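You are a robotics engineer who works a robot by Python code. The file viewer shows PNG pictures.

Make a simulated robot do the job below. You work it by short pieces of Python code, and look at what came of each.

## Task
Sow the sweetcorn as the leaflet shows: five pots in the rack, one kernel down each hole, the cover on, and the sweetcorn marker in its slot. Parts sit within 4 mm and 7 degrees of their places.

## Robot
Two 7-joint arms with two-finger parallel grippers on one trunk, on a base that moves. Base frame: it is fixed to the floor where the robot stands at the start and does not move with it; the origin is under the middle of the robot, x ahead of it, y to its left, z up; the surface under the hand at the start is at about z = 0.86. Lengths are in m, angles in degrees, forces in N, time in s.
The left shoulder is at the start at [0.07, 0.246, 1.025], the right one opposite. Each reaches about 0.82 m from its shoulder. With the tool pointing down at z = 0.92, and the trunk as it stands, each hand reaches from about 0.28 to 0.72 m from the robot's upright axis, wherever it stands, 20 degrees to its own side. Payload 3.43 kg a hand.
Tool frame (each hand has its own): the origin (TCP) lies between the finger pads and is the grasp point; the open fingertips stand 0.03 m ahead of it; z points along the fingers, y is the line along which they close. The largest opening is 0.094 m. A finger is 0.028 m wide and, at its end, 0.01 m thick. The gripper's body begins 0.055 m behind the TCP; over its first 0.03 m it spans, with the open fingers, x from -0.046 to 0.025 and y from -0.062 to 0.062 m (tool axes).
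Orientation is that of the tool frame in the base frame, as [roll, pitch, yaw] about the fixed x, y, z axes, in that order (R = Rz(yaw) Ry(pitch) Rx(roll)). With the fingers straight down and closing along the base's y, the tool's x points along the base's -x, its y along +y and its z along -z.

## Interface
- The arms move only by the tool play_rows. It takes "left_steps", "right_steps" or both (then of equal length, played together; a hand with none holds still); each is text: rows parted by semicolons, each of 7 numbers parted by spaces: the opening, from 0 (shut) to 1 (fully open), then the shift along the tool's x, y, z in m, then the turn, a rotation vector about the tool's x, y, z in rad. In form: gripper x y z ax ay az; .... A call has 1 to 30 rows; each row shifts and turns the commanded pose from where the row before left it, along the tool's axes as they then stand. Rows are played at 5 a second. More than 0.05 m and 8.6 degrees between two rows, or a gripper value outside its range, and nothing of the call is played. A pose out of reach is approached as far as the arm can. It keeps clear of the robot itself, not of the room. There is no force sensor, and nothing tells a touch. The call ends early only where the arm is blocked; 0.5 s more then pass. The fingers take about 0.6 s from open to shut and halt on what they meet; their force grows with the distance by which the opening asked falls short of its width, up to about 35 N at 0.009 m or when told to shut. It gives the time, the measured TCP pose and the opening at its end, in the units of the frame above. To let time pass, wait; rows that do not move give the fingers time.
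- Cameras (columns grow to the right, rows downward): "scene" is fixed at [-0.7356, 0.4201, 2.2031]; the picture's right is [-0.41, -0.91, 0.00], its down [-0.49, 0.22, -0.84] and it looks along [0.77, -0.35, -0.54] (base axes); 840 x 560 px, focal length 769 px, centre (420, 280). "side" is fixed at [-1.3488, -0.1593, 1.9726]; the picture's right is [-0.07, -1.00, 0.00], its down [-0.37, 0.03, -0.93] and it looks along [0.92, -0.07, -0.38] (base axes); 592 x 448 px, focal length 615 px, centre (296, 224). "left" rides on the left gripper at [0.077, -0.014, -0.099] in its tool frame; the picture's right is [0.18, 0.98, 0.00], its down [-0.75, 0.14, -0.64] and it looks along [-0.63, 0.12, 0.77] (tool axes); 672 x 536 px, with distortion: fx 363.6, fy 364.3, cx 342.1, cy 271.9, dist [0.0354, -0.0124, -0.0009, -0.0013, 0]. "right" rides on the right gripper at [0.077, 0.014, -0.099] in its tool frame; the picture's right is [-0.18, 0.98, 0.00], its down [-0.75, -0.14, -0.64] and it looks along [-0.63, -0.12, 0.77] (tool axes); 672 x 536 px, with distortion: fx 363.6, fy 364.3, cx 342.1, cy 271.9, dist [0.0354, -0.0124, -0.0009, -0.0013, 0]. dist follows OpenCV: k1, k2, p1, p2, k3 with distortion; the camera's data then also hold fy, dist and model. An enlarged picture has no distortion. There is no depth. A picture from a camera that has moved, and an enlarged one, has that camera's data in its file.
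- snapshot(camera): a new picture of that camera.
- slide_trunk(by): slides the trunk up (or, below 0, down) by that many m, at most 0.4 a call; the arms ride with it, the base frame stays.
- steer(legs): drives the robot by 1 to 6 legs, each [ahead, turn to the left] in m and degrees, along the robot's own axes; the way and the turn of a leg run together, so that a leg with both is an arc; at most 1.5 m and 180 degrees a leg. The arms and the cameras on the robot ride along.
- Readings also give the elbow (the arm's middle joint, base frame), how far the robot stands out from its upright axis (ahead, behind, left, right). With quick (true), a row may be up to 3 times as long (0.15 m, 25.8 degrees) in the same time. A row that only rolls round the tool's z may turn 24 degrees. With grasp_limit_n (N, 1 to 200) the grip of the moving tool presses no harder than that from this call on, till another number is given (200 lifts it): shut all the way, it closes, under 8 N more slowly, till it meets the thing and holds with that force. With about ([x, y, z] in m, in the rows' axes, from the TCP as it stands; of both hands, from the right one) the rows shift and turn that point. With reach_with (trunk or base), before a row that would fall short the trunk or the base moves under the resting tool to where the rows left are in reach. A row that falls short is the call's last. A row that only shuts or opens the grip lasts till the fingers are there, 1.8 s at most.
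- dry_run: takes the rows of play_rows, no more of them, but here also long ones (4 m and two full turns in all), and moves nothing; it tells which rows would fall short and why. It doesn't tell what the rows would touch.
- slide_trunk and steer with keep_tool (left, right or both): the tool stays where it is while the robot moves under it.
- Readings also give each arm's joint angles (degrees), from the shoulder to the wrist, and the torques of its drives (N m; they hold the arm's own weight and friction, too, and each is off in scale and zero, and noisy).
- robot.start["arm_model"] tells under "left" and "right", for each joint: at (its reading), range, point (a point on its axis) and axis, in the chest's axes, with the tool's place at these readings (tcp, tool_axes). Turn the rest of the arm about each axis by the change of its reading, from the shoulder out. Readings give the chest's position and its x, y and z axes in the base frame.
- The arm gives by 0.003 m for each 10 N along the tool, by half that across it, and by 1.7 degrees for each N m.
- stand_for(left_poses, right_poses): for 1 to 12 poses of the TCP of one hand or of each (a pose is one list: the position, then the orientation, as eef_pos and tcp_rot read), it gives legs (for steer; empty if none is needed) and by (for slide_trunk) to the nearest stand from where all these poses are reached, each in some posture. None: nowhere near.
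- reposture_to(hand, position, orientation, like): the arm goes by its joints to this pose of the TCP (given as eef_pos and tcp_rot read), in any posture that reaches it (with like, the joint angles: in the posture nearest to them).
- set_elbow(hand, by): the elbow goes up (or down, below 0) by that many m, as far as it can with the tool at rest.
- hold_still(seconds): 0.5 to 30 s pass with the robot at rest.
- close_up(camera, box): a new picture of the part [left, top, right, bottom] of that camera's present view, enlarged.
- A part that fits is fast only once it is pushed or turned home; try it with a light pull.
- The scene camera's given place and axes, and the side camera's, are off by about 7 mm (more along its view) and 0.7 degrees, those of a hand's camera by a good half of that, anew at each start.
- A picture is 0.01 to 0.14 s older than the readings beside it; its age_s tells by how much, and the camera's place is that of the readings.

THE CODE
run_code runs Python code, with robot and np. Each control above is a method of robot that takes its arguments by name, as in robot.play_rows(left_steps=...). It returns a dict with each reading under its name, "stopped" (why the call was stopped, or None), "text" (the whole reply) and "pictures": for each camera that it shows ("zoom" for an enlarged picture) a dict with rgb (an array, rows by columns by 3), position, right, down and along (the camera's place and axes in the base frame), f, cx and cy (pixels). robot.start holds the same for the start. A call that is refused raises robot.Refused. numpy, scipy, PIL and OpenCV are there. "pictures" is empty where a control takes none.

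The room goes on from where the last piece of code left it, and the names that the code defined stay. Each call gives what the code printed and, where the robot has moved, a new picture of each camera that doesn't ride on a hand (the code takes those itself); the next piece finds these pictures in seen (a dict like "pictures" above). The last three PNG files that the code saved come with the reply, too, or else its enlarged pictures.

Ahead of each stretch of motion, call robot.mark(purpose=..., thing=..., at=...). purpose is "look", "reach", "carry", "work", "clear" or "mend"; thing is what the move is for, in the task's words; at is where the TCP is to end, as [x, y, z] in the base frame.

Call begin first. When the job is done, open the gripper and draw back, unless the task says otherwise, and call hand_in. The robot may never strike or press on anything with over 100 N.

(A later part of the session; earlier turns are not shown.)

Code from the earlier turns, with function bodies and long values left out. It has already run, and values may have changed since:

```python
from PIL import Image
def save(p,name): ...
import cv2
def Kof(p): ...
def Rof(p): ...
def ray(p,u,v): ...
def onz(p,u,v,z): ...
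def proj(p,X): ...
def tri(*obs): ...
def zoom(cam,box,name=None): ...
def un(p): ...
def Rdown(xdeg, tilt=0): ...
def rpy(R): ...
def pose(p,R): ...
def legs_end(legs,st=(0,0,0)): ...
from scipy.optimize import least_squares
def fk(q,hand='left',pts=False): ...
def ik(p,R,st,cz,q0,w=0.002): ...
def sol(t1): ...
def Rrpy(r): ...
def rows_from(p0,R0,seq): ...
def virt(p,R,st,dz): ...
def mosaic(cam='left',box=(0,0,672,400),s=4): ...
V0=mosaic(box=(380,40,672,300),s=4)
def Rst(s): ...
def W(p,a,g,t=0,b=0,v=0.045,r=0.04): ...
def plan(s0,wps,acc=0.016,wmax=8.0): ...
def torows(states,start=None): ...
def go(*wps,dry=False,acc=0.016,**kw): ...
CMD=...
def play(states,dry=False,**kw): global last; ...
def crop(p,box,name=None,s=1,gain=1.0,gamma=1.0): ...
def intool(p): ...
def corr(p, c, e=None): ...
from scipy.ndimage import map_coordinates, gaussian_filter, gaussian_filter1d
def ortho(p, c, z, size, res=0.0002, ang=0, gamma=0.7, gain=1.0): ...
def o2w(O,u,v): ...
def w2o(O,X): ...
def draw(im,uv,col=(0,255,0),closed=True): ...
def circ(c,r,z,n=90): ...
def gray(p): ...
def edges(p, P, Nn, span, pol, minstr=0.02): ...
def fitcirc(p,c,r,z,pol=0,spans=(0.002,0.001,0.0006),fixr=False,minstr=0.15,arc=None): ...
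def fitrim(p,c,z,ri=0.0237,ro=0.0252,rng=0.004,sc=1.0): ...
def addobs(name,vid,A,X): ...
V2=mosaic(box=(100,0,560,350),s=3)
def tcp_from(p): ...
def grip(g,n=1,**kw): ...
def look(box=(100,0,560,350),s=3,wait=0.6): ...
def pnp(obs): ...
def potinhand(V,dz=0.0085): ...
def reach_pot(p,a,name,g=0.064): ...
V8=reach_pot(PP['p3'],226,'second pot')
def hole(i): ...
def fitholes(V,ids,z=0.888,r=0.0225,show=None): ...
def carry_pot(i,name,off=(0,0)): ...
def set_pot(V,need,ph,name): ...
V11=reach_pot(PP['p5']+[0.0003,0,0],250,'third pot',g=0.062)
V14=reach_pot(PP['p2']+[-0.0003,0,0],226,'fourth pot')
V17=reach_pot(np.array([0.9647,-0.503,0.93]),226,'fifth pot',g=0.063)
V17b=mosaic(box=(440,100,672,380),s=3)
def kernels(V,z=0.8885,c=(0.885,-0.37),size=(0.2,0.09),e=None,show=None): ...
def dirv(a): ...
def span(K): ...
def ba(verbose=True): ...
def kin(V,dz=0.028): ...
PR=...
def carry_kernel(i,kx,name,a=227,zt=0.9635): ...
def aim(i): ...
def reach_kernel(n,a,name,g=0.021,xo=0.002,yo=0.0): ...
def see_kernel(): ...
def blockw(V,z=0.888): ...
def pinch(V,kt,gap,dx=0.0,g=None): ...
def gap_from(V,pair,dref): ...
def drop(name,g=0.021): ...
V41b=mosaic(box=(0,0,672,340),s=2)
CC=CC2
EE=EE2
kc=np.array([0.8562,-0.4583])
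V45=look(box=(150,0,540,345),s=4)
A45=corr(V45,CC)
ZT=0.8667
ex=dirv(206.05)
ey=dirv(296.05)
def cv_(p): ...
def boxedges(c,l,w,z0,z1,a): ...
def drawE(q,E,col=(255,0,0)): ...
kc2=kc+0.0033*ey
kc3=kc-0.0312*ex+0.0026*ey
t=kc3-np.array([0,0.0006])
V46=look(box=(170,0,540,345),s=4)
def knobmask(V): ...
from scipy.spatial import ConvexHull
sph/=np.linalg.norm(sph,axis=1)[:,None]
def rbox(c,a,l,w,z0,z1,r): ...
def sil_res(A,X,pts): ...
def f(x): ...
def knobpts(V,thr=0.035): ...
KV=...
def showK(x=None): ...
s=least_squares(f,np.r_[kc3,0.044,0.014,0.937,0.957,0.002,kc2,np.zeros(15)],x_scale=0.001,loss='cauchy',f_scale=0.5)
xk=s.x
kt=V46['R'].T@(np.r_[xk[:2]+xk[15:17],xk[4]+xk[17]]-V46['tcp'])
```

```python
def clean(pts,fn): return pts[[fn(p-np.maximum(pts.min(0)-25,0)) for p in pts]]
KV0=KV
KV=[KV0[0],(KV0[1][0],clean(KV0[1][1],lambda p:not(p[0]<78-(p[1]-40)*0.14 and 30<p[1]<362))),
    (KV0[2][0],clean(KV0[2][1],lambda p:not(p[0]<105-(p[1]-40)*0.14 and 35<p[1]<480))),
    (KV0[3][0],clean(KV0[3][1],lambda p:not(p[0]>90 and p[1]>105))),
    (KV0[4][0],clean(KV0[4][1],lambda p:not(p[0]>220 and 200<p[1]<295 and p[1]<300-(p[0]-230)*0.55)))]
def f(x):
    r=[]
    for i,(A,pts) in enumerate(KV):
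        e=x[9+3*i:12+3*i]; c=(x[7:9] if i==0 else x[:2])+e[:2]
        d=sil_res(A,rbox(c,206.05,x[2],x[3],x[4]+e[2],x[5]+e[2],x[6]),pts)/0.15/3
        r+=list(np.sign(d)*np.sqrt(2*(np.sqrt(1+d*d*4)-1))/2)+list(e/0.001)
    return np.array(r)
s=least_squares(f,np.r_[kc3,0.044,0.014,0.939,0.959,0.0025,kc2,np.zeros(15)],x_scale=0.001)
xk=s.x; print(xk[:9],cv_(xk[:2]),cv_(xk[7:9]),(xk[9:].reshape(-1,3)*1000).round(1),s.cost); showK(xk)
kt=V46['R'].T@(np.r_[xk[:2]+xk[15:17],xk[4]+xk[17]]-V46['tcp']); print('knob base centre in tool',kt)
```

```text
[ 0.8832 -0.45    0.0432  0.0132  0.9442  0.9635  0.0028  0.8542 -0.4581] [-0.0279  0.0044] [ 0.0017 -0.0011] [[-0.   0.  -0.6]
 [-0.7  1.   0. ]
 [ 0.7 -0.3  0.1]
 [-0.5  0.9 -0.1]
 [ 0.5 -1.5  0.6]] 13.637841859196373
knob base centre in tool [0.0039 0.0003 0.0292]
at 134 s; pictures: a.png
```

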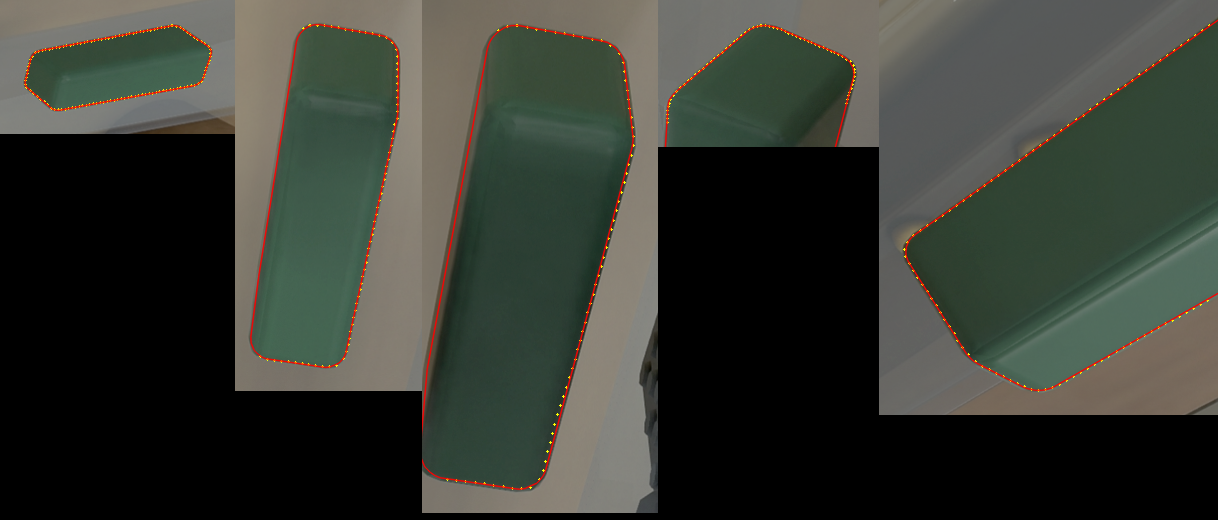

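```python
s=CMD['s'].copy(); s[:3]+=V46['R']@np.array([0.0036,0.0002,-0.002]); s[6]=0.024; s2_=s.copy(); s2_[6]=0
play([s]); play([s2_],grasp_limit_n=25)
V47=look(box=(170,0,540,345),s=4); crop(V47,(0,0,2000,1400),'a.png',gamma=0.7,s=0.8)
def cover_in_hand(V,zb,show=None):
    # bottom inner edges of the cover's long walls, in tool coordinates at tool depth zb
    A=corr(intool(V),CC); xs=np.linspace(-0.02,0.055,60); out=[]
    for y0,pol in ((-0.0317,1),(0.0317,1)):
        P=np.c_[xs,np.full(60,y0),np.full(60,zb)]; Nn=np.tile([0,-np.sign(y0),0],(60,1)).astype(float)
        s=np.linspace(-0.004,0.004,161); X=P[:,None,:]+s[None,:,None]*Nn[:,None,:]; uv=proj(A,X.reshape(-1,3)); im=A['rgb'].astype(np.float32)
        ch=[map_coordinates(im[...,k],[uv[:,1],uv[:,0]],order=1).reshape(60,-1) for k in (0,2)]
        d=gaussian_filter1d(gaussian_filter1d(np.log(ch[0]+2)-np.log(ch[1]+2),3,axis=1,order=1),1.5,axis=0); k=d[:,6:-6].argmax(1)+6; y=y0+s[k]*Nn[:,1]
        r=least_squares(lambda p:(p[0]+p[1]*xs-y)*1000,[np.median(y),0],loss='cauchy',f_scale=0.1,x_scale=[0.001,0.01]); out.append((r.x,int((np.abs(r.fun)<0.2).sum())))
    print([(round(o[0][0]*1000,2),round(np.degrees(o[0][1]),2),o[1]) for o in out]); return out
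cover_in_hand(V46,V46['tcp'][2]-ZT); cover_in_hand(V47,V47['tcp'][2]-ZT)
```

```text
t 134.7 n 1 pos [0.8814, -0.4486, 0.9739] err mm [-0.6  0.3 -1.1] deg [-0.04  0.09 -0.1 ] open 0.0249 stopped None []
   q [127.5, 69.4, 53.6, 111.5, 69.5, 102.1, -61.0] tau [10.43, -5.21, 8.1, -0.77, 0.14, -0.02, -0.12] elbow [1.0495, -0.1559, 1.1866] chest [0.5306, -0.0038, 1.127]
t 135.5 n 1 pos [0.8816, -0.4482, 0.9735] err mm [-0.4  0.7 -1.5] deg [-0.09  0.18 -0.  ] open 0.0133 stopped None []
   q [127.5, 69.5, 53.5, 111.6, 69.5, 102.1, -61.0] tau [11.04, -4.63, 7.85, -0.62, 0.08, 0.11, -0.2] elbow [1.0491, -0.1561, 1.1898] chest [0.5305, -0.0038, 1.127]
  settled [ 0.8821 -0.4485  0.9728] err [ 0.1  0.5 -2.2] [-0.05  0.17 -0.01]
[(np.float64(-31.16), np.float64(0.01), 60), (np.float64(32.4), np.float64(0.01), 60)]
[(np.float64(-32.12), np.float64(0.07), 60), (np.float64(30.96), np.float64(0.05), 60)]
at 136 s; pictures: scene, side, a.png
```

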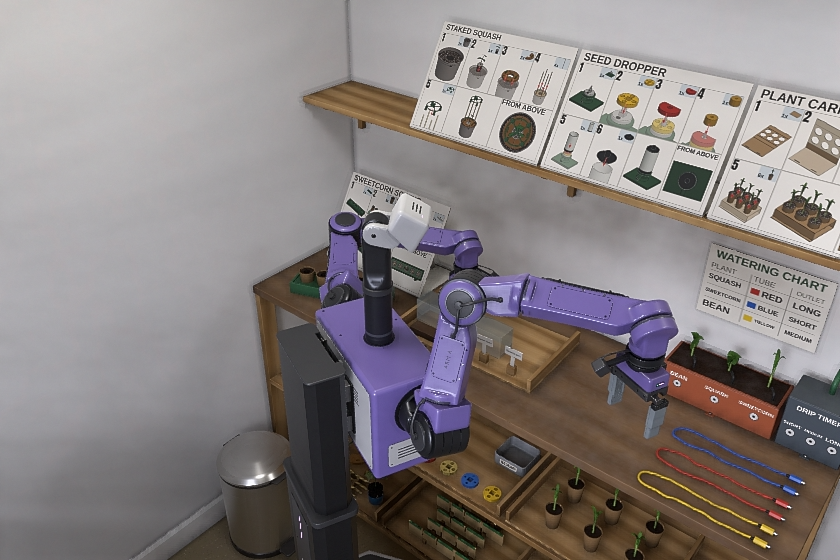

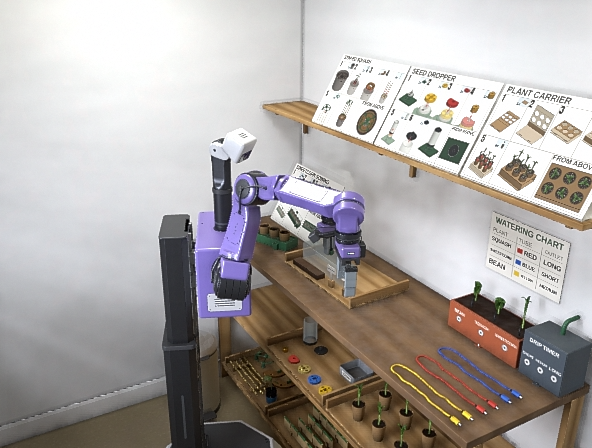

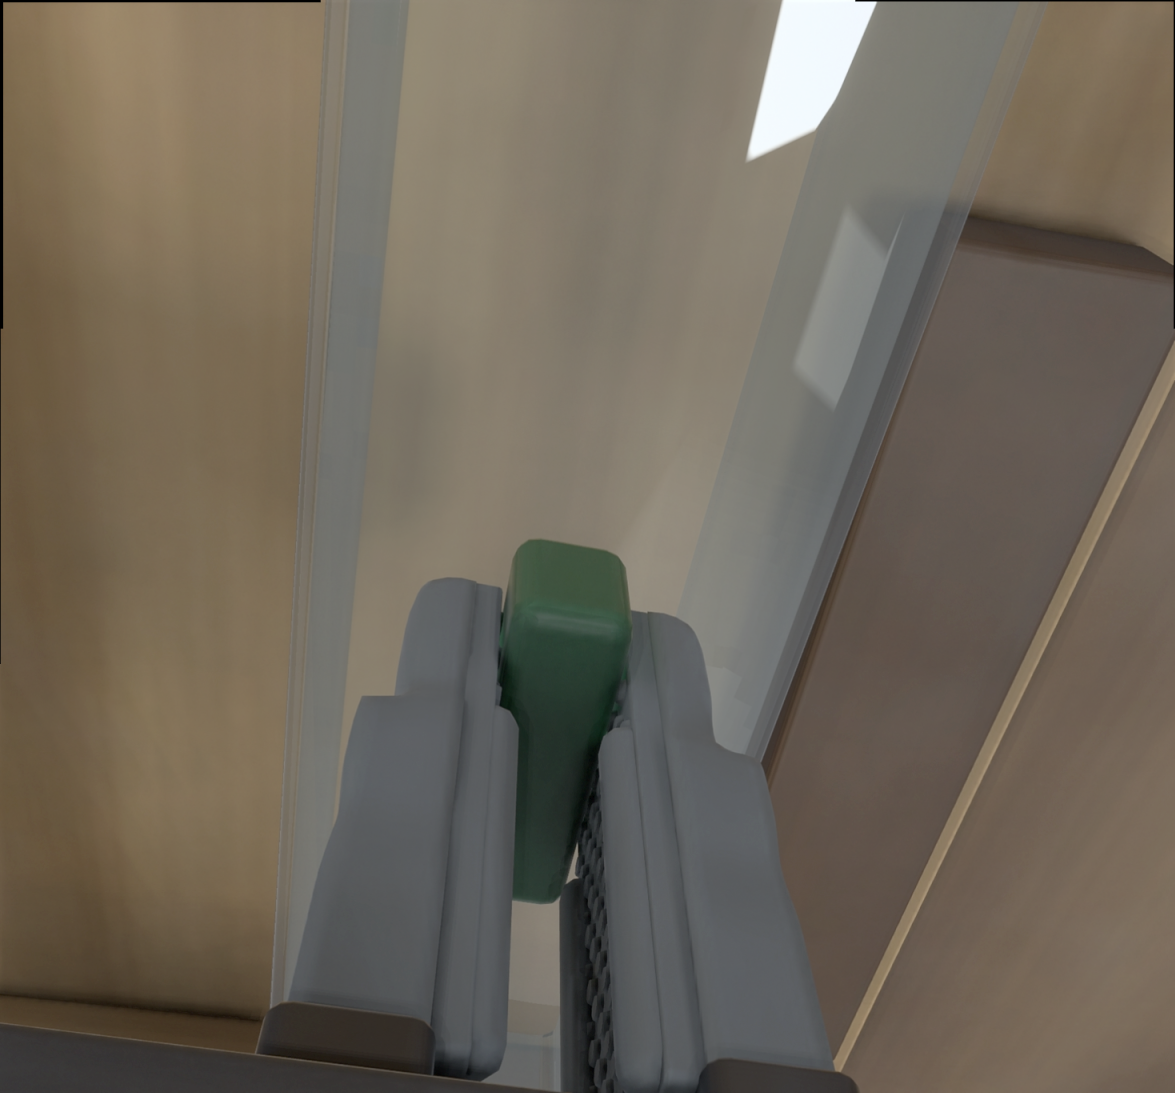

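```python
RC=np.array([1.2343,-0.1953]); RA=227.1
c=CMD['s'].copy()
wp=[W([c[0],c[1],1.075],c[3],0,r=0.03,v=0.025),W([RC[0],RC[1],1.07],RA,0,r=0.02,v=0.04),W([RC[0],RC[1],1.048],RA,0,v=0.012)]
st_=plan(c,wp,acc=0.012); r=robot.dry_run(left_steps=torows(st_)); print(len(st_),r['text'])
if 'every row' in r['text']:
    robot.mark(purpose='carry',thing='cover',at=[float(RC[0]),float(RC[1]),0.998])
    play(st_)
    V48=look(box=(170,0,540,345),s=4); crop(V48,(0,0,2000,1400),'a.png',gamma=0.7,s=0.8); cover_in_hand(V48,0.107)
    z1=zoom('side',[235,205,333,279],'b.png')
```

```text
18 every row is in reach
t 139.6 n 18 pos [1.2349, -0.194, 1.0484] err mm [0.6 1.3 0.4] deg [-0.08  0.21 -0.3 ] open 0.0133 stopped None []
   q [95.2, 117.3, 105.6, 89.5, 31.7, 142.4, -130.3] tau [0.59, -1.17, 8.42, 1.6, 0.24, 0.01, -0.12] elbow [1.0457, 0.0624, 1.1233] chest [0.5315, -0.0031, 1.1258]
  settled [ 1.2351 -0.1951  1.0475] err [ 0.8  0.2 -0.5] [-0.13  0.11 -0.28]
[(np.float64(-31.38), np.float64(0.09), 32), (np.float64(28.12), np.float64(-0.13), 42)]
at 140 s; pictures: scene, side, a.png, b.png
```

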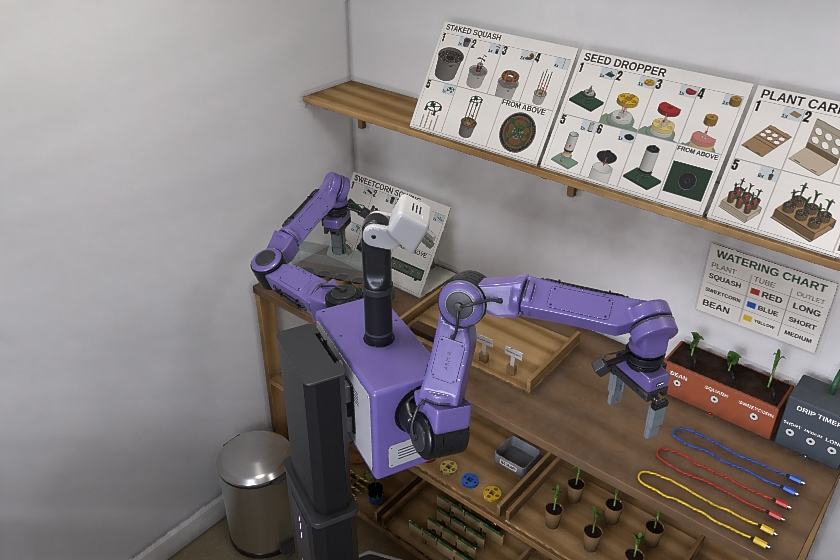

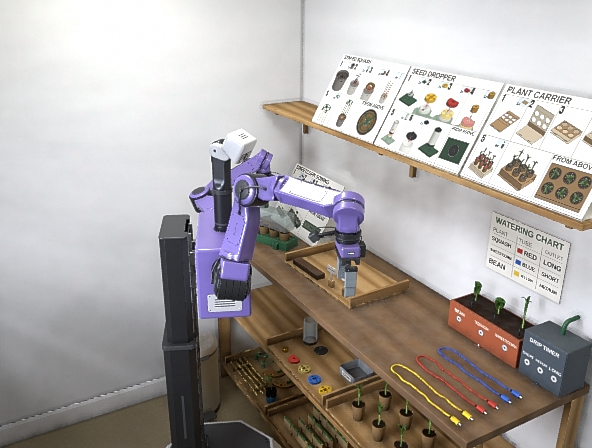

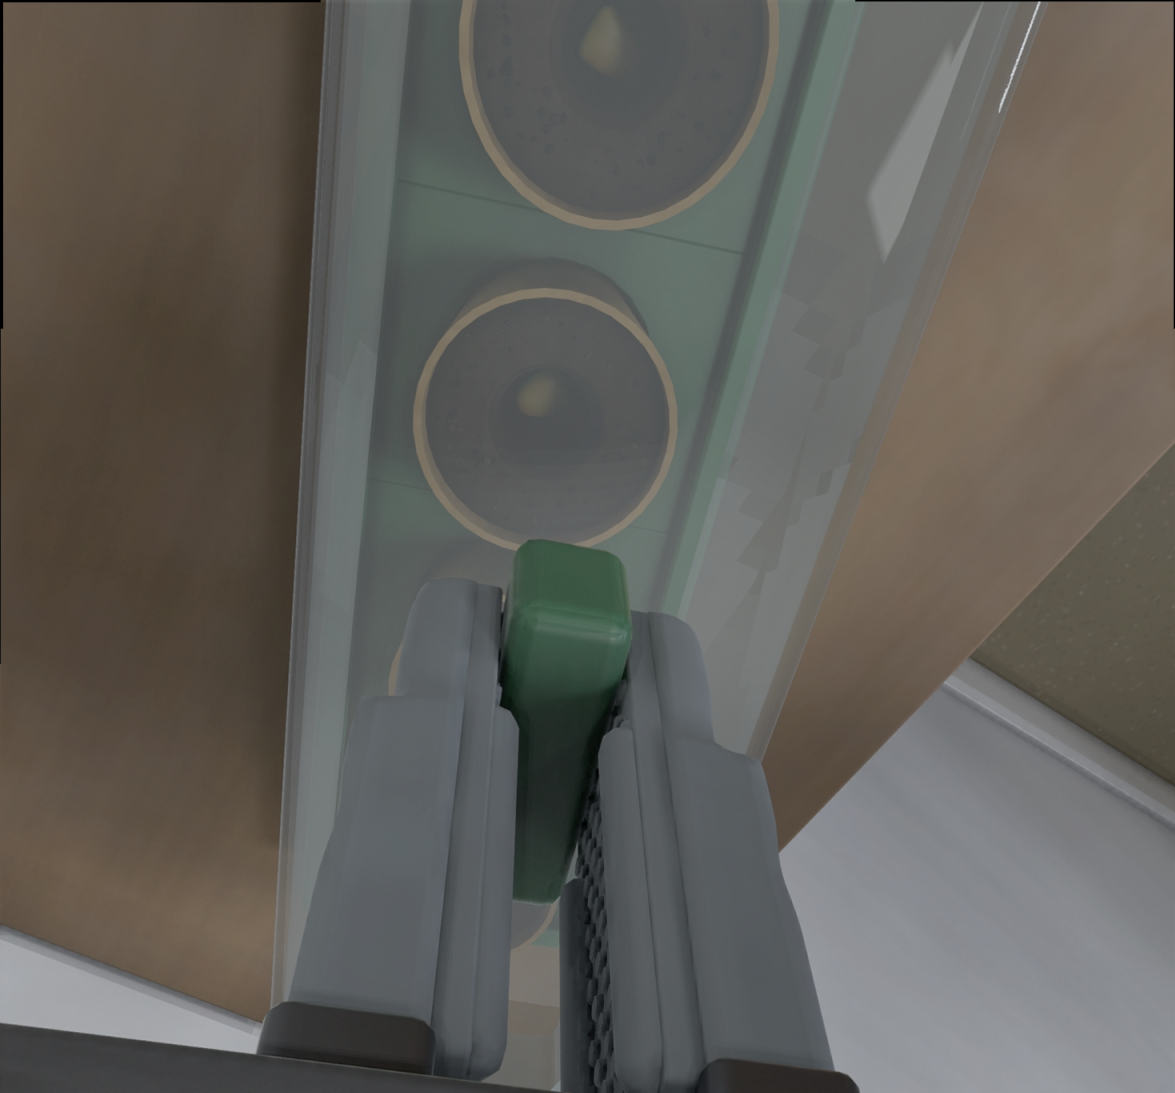

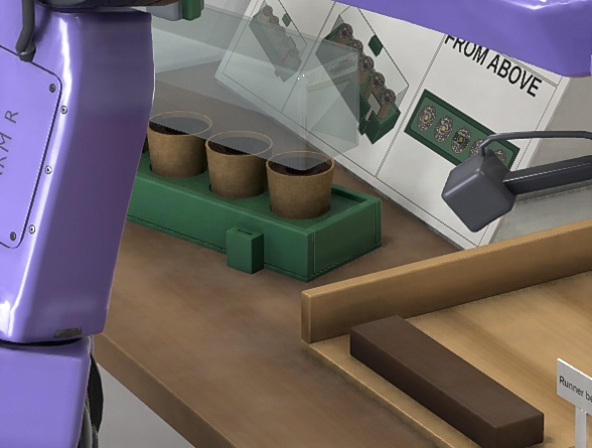

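```python
def rackview(V,z=0.891,name='a.png',c=None,size=(0.2,0.11)):
    A=corr(V,CC); a=np.degrees(np.arctan2(V['R'][1,0],V['R'][0,0])); t=V['tcp']+V['R']@[0,0,V['tcp'][2]-z]
    O=ortho(A,t,z,size,res=0.00015,ang=a,gamma=1); im=O['rgb'].astype(np.float32); lo_,hi_=np.percentile(im[im.sum(2)>0],[1,99.5]); O['rgb']=np.clip((im-lo_)/(hi_-lo_)*255,0,255).astype(np.uint8)
    save(O,name); return O
O=rackview(V48); print(O['rgb'].shape)
q=crop(corr(V48,CC),(0,0,2000,1400),s=0.8)
def tl(V,X): return (V['R'].T@(X-V['tcp'])).round(4)
for z in (0.889,0.891,0.893): print(z,[tl(V48,onz(q,*uv,z)) for uv in [(397,180),(742,253),(372,480),(668,532)]])
for i in (3,4):
    x=fitrim(corr(V48,CC),PR[i],0.928); print(x,tl(V48,x[0]))
# knob in hand
A=corr(intool(V48),CC); qq=crop(A,(0,0,2000,1400),s=0.8)
for dz in (0.028,0.029,0.030): print(dz,onz(qq,575,545,dz-0.0006),onz(qq,535,903,dz-0.02+0.0012))
A=corr(intool(V46),CC); qq=crop(A,(0,0,2000,1400),s=0.8); print('V46',onz(qq,583,523,0.0296-0.0006),onz(qq,522,886,0.0296-0.02+0.0012))
```

```text
(733, 1333, 3)
0.889 [array([ 0.0311, -0.0356,  0.1586]), array([0.0313, 0.0346, 0.1586]), array([-0.0301, -0.0349,  0.1584]), array([-0.0295,  0.035 ,  0.1584])]
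0.891 [array([ 0.0315, -0.0355,  0.1566]), array([0.0317, 0.0342, 0.1566]), array([-0.0293, -0.0347,  0.1564]), array([-0.0287,  0.0346,  0.1564])]
0.893 [array([ 0.0319, -0.0353,  0.1546]), array([0.0321, 0.0339, 0.1546]), array([-0.0284, -0.0346,  0.1544]), array([-0.0278,  0.0342,  0.1544])]
(array([ 1.2335, -0.1974,  0.928 ]), 0.99, 1.71) [ 0.0024 -0.0004  0.1195]
(array([ 1.1922, -0.2411,  0.928 ]), 0.99, 1.07) [ 0.0626 -0.0001  0.1197]
0.028 [ 0.0225 -0.0002  0.0274] [-0.0183  0.0027  0.0092]
0.029 [ 0.022  -0.0001  0.0284] [-0.0192  0.0029  0.0102]
0.03 [0.0216 0.     0.0294] [-0.0201  0.003   0.0112]
V46 [0.0246 0.0004 0.029 ] [-0.0171  0.0008  0.0108]
at 140 s; pictures: a.png
```

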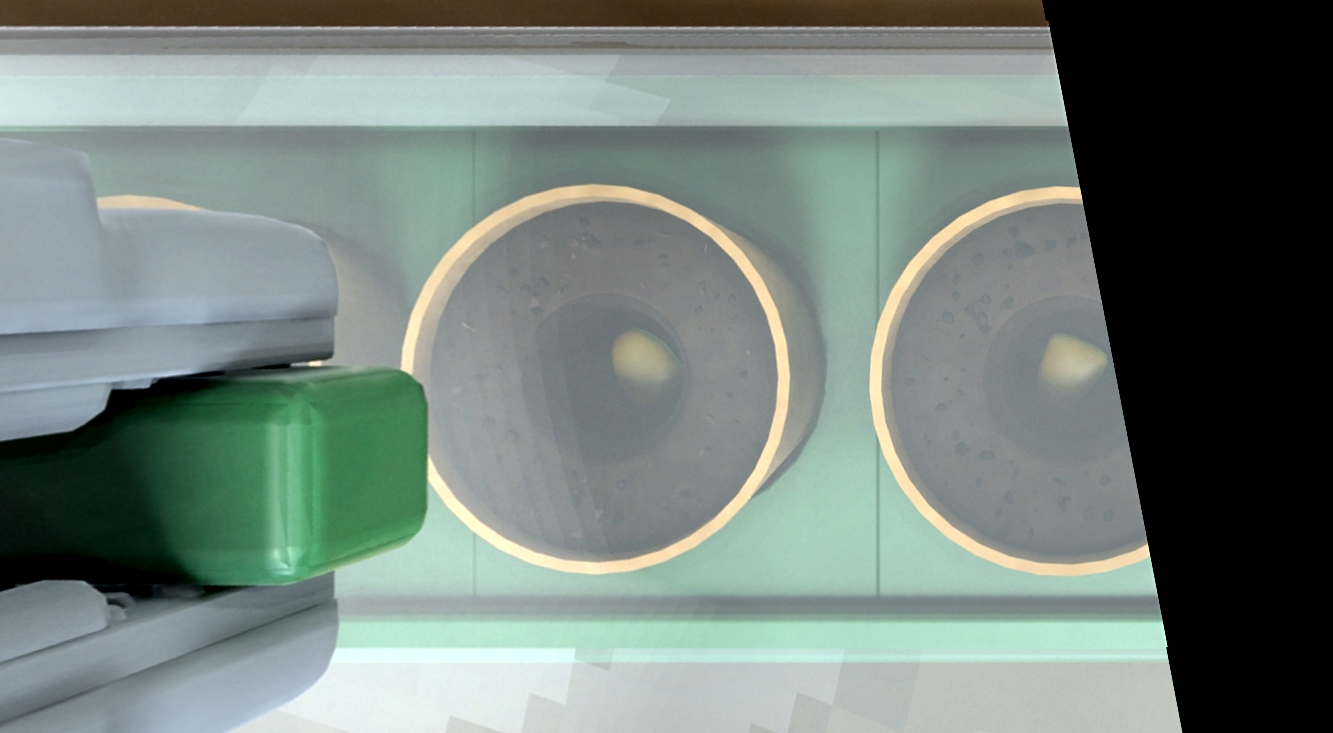

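```python
c=CMD['s'].copy()
go(W([c[0],c[1],1.012],c[3],0,v=0.012),acc=0.008)
V49=look(box=(170,0,540,345),s=4); O=rackview(V49,z=0.892)
z1=zoom('side',[250,215,310,260],'b.png')
```

```text
t 141.0 n 4 pos [1.2326, -0.1955, 1.0116] err mm [-1.7 -0.2 -0.4] deg [-0.08  0.21 -0.2 ] open 0.0133 stopped None []
   q [101.2, 118.9, 97.2, 91.5, 33.8, 136.2, -125.7] tau [0.62, -3.11, 8.54, 1.97, 0.26, 0.01, -0.1] elbow [1.0416, 0.0638, 1.1066] chest [0.5315, -0.003, 1.1258]
  settled [ 1.2357 -0.195   1.0125] err [1.4 0.3 0.5] [-0.12  0.1  -0.24]
at 141 s; pictures: scene, side, a.png, b.png
```

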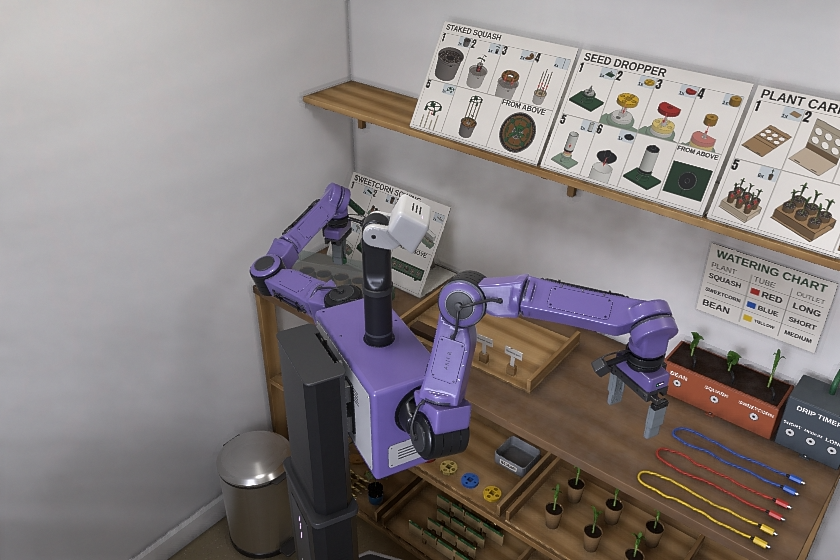

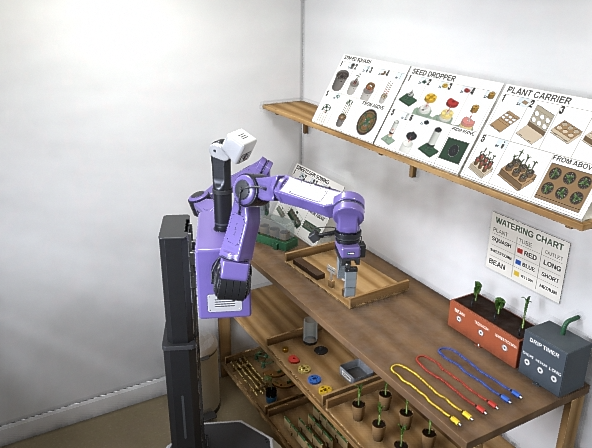

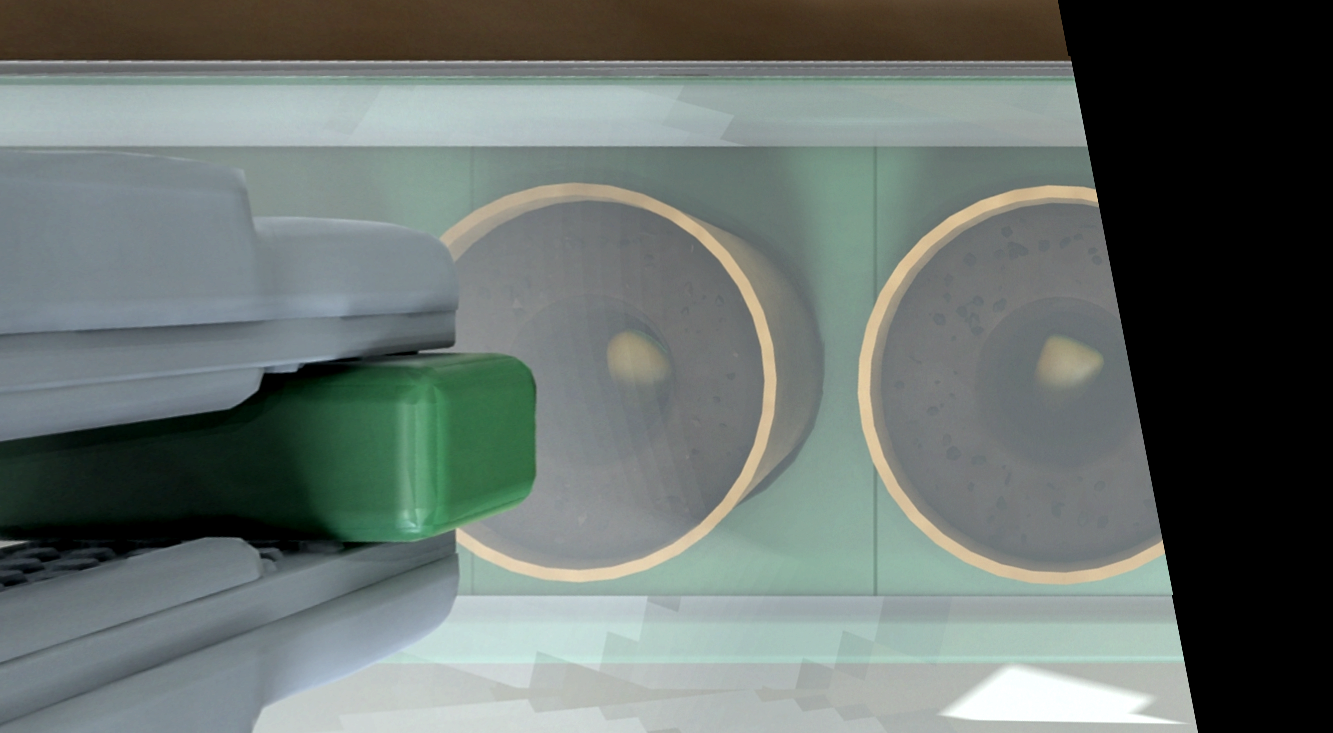

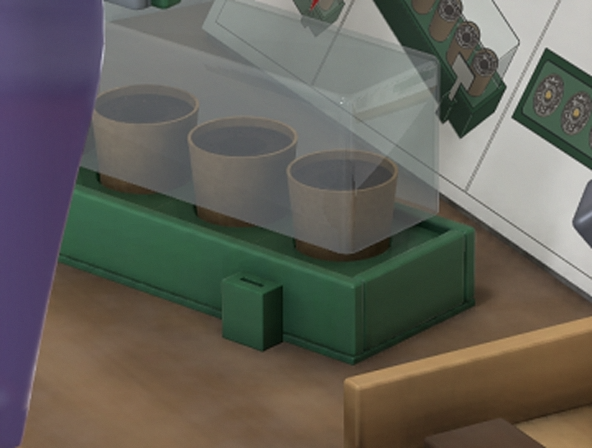

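```python
c=CMD['s'].copy()
go(W([c[0],c[1],0.997],c[3],0,v=0.005),acc=0.005)
V50=look(box=(170,0,540,345),s=4); O=rackview(V50,z=0.892)
z1=zoom('side',[250,215,310,260],'b.png')
```

```text
t 142.2 n 4 pos [1.2331, -0.1945, 1.0027] err mm [-1.2  0.8  5.7] deg [ 0.16 -0.42 -0.4 ] open 0.0133 stopped None []
   q [102.5, 119.1, 94.8, 91.9, 34.0, 134.2, -124.3] tau [-1.07, -3.25, 4.46, 2.01, 0.79, 0.61, -0.08] elbow [1.0402, 0.0661, 1.1018] chest [0.5299, -0.0026, 1.126]
  settled [ 1.2343 -0.1958  1.0033] err [ 0.  -0.5  6.3] [ 0.24 -0.36 -0.4 ]
at 142 s; pictures: scene, side, a.png, b.png
```

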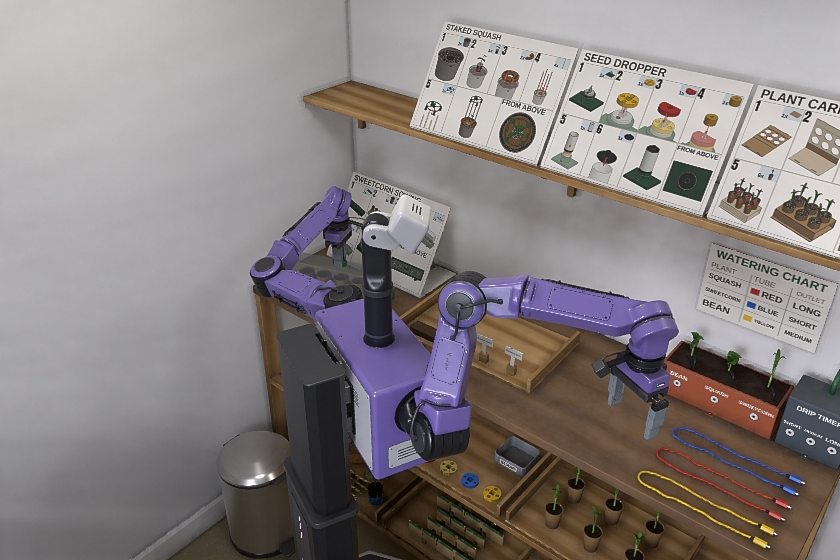

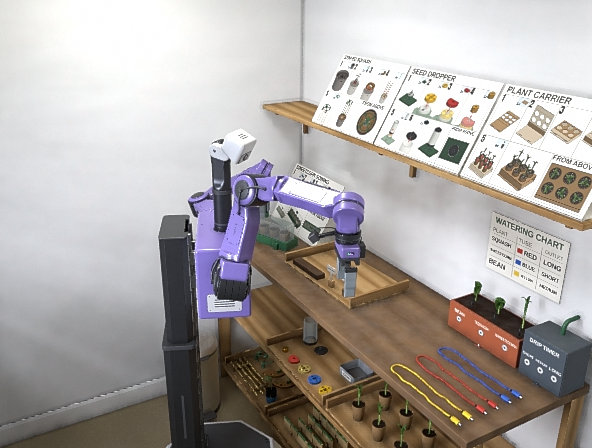

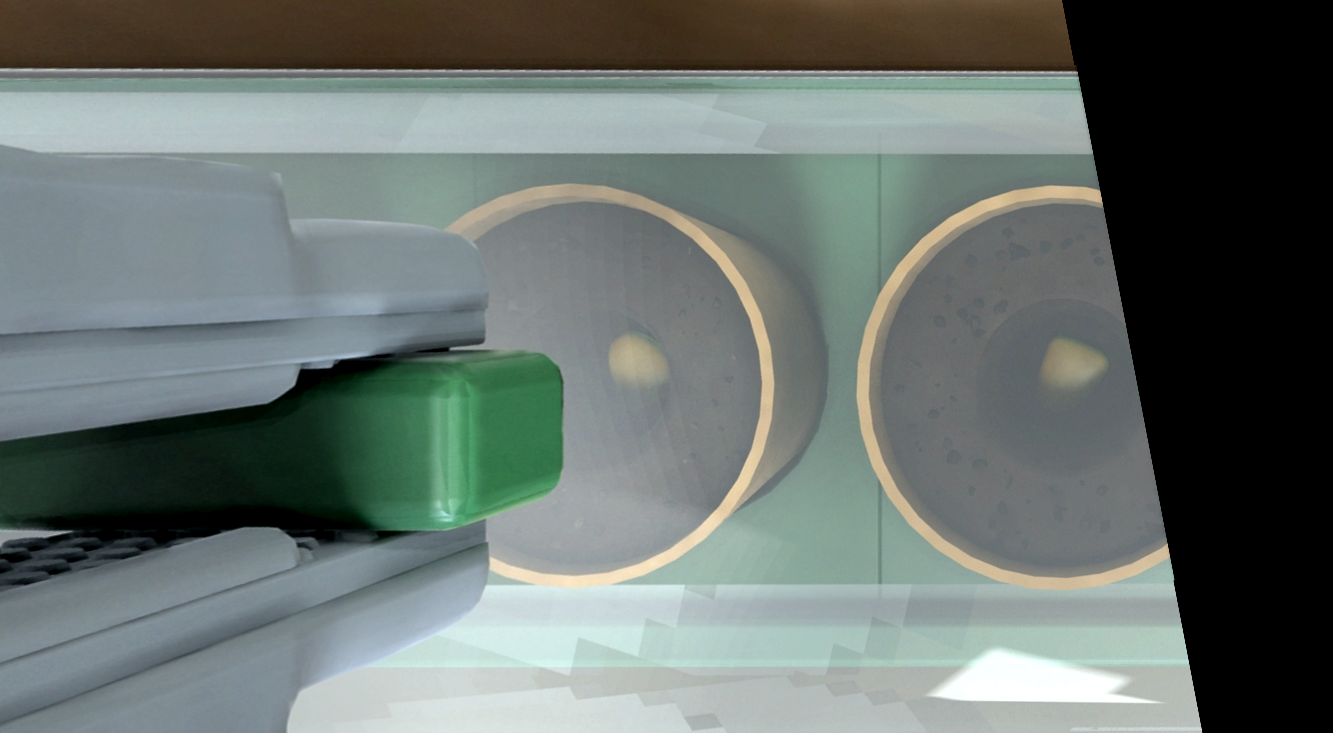

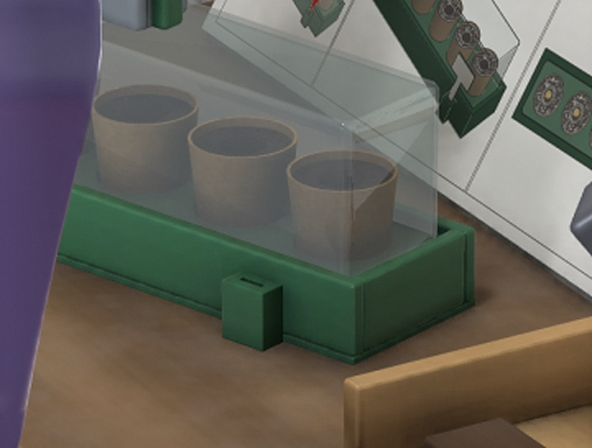

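```python
def toolortho(V,zb,x0=-0.04,x1=0.07,res=0.00012,yh=0.05):
    A=corr(intool(V),CC); w=int((x1-x0)/res); h=int(2*yh/res)
    Hm=Kof(A)@Rof(A)@np.c_[[res,0,0],[0,res,0],np.array([x0,-yh,zb])-A['position']]
    return cv2.warpPerspective(A['rgb'],Hm,(w,h),flags=cv2.INTER_LINEAR|cv2.WARP_INVERSE_MAP)
def stretch(im):
    im=im.astype(np.float32); lo_,hi_=np.percentile(im[im.sum(2)>0],[1,99]); return np.clip((im-lo_)/(hi_-lo_)*255,0,255).astype(np.uint8)
Image.fromarray(np.hstack([stretch(toolortho(V,0.106,0.02,0.055)) for V in (V47,V48,V49,V50)])).save('a.png')
Image.fromarray(np.hstack([crop(V,(560,620,900,1200),gamma=0.7)['rgb'] for V in (V47,V49,V50)])).save('b.png')
zs=zoom('scene',[280,235,380,302],'c.png')
```

```text
at 142 s; pictures: a.png, b.png, c.png
```

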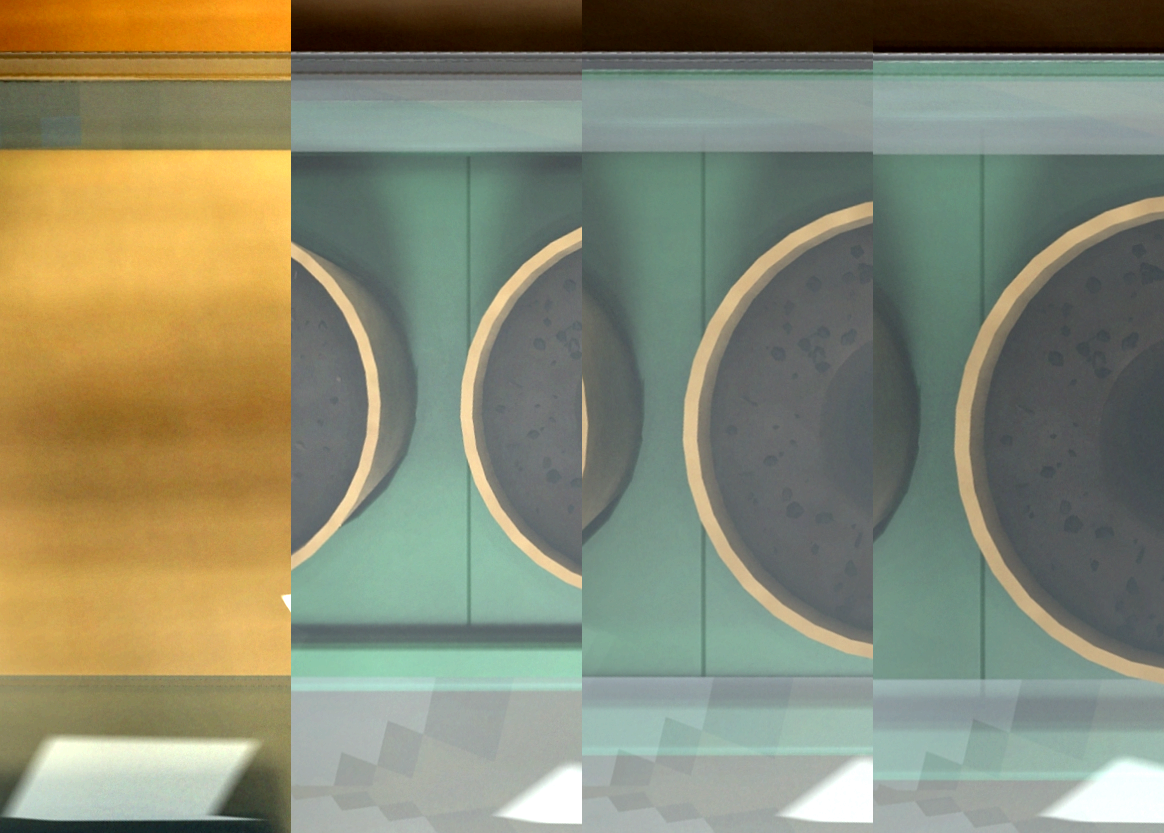

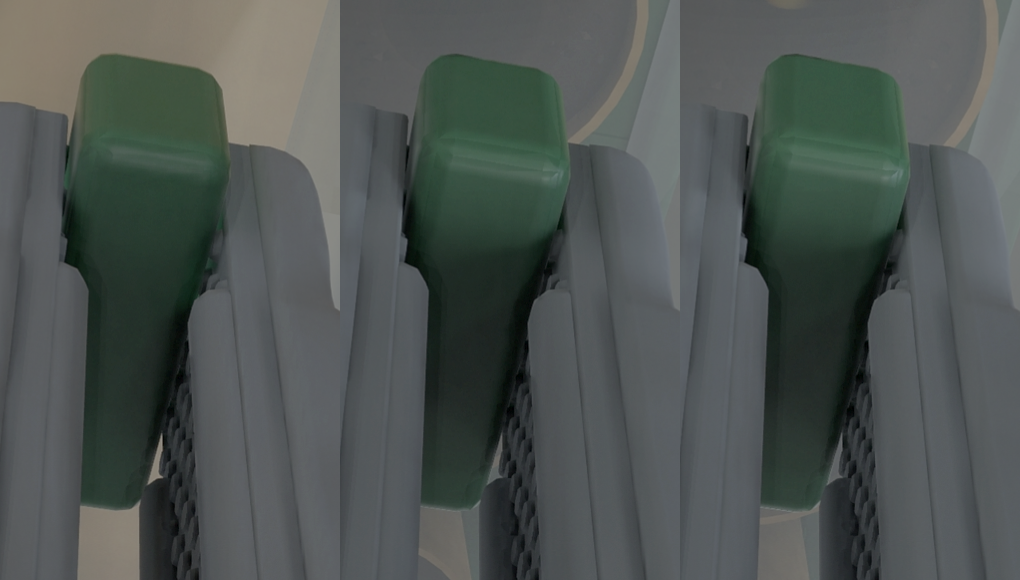

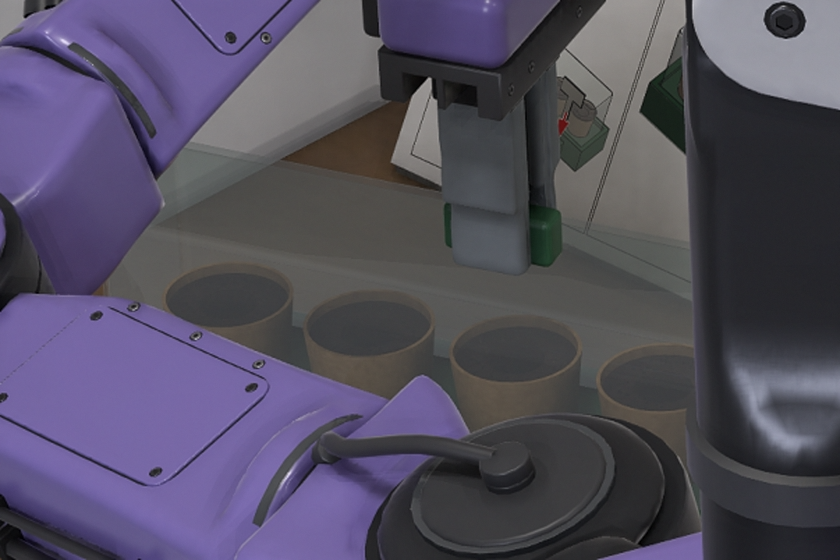

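```python
c=CMD['s'].copy(); t=c[:2]+0.0025*dirv(RA)
robot.mark(purpose='mend',thing='cover',at=[float(t[0]),float(t[1]),1.0])
rows=[]
for f_,z in ((0,1.003),(0.3,1.0065),(1,1.0075),(1,1.005),(1,1.002),(1,1.000)):
    q=c.copy(); q[:2]=c[:2]+f_*(t-c[:2]); q[2]=z; rows.append(q)
play(rows)
V51=look(box=(170,0,540,345),s=4); O=rackview(V51,z=0.894)
z2=zoom('side',[250,215,310,260],'b.png'); zs2=zoom('scene',[280,235,380,302],'c.png')
```

```text
t 143.7 n 6 pos [1.2334, -0.1979, 1.0007] err mm [ 0.8 -0.8  0.7] deg [-0.22  0.35 -0.3 ] open 0.0133 stopped None []
   q [103.0, 119.0, 94.4, 91.9, 34.6, 134.2, -123.9] tau [0.46, -3.88, 8.12, 1.68, 0.19, -0.08, -0.18] elbow [1.043, 0.064, 1.1003] chest [0.5315, -0.0026, 1.1258]
  settled [ 1.2345 -0.1976  1.0006] err [ 1.9 -0.4  0.6] [-0.25  0.32 -0.24]
at 144 s; pictures: scene, side, a.png, b.png, c.png
```

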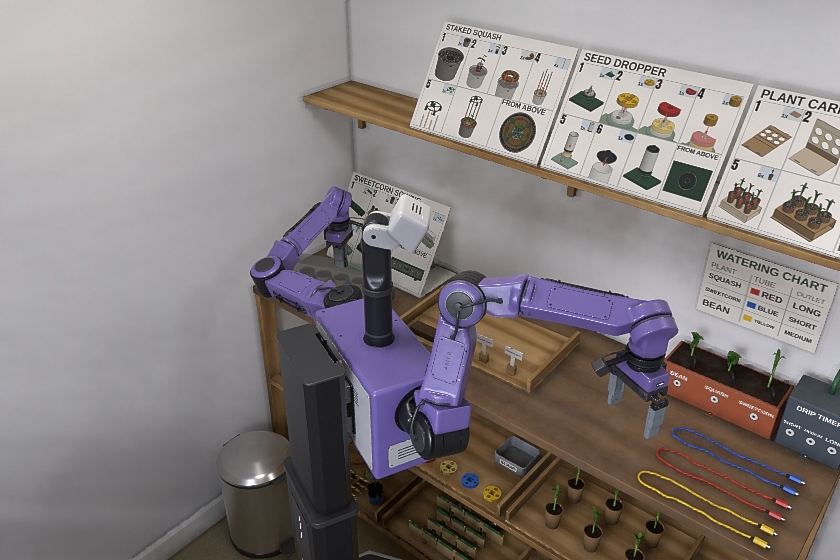

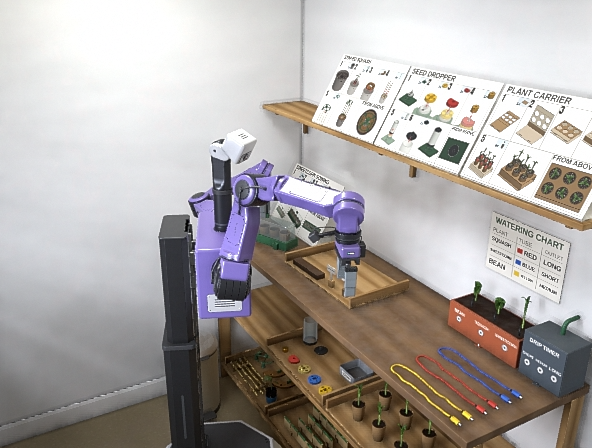

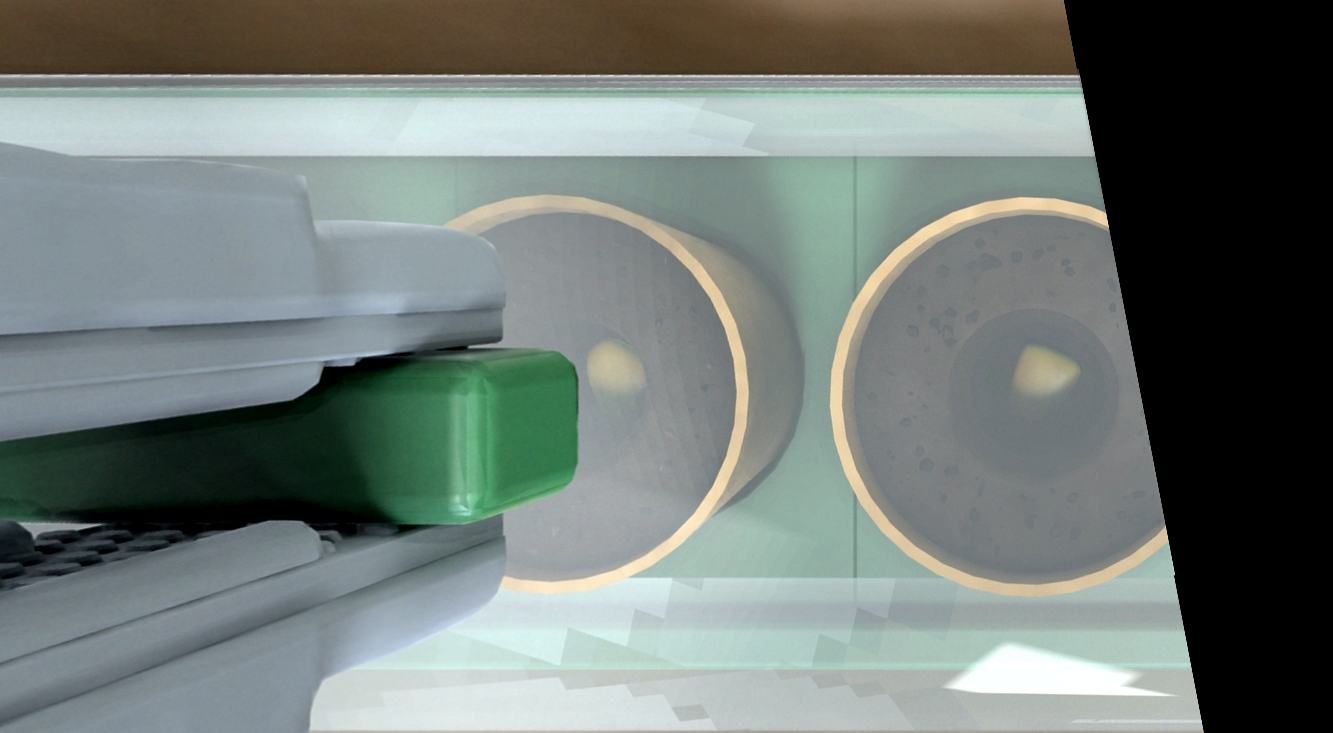

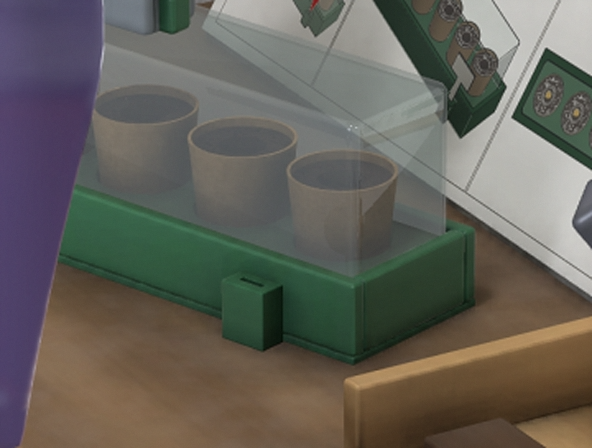

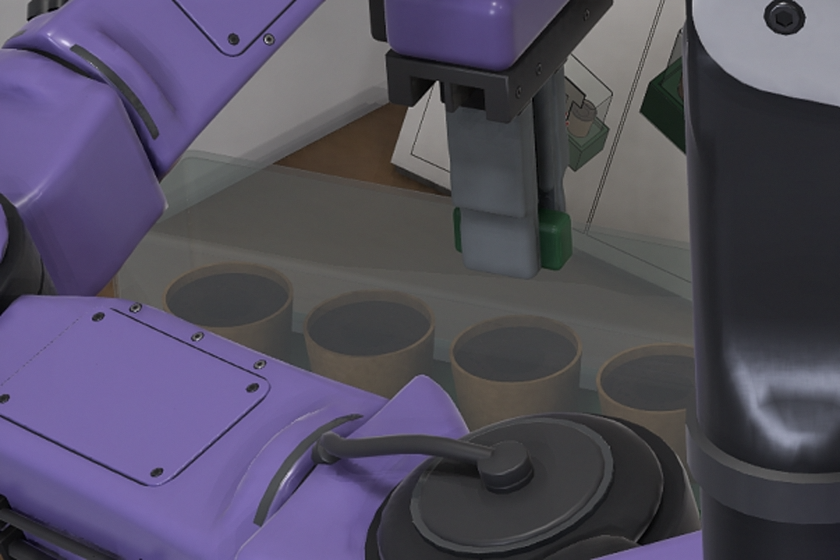

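```python
c=CMD['s'].copy(); t=c[:2]+0.0008*dirv(RA-90)-0.0004*dirv(RA)
robot.mark(purpose='work',thing='cover',at=[float(t[0]),float(t[1]),0.998])
rows=[]
for z in (0.9988,0.9965):
    q=c.copy(); q[:2]=t; q[2]=z; rows.append(q)
play(rows)
V52=look(box=(170,0,540,345),s=4); O=rackview(V52,z=0.894)
z3=zoom('side',[250,215,310,260],'b.png'); zs3=zoom('scene',[280,235,380,302],'c.png')
```

```text
t 144.4 n 2 pos [1.2315, -0.1974, 0.9994] err mm [-0.8 -1.1  2.9] deg [-0.5   0.19 -0.2 ] open 0.0133 stopped None []
   q [103.3, 119.3, 94.1, 92.2, 34.7, 133.9, -123.6] tau [-1.02, -3.41, 5.48, 2.48, 0.41, 0.5, -0.11] elbow [1.0386, 0.0656, 1.1013] chest [0.5306, -0.0023, 1.1255]
  settled [ 1.233  -0.199   1.0001] err [ 0.7 -2.7  3.6] [-0.33  0.13 -0.15]
at 144 s; pictures: scene, side, a.png, b.png, c.png
```

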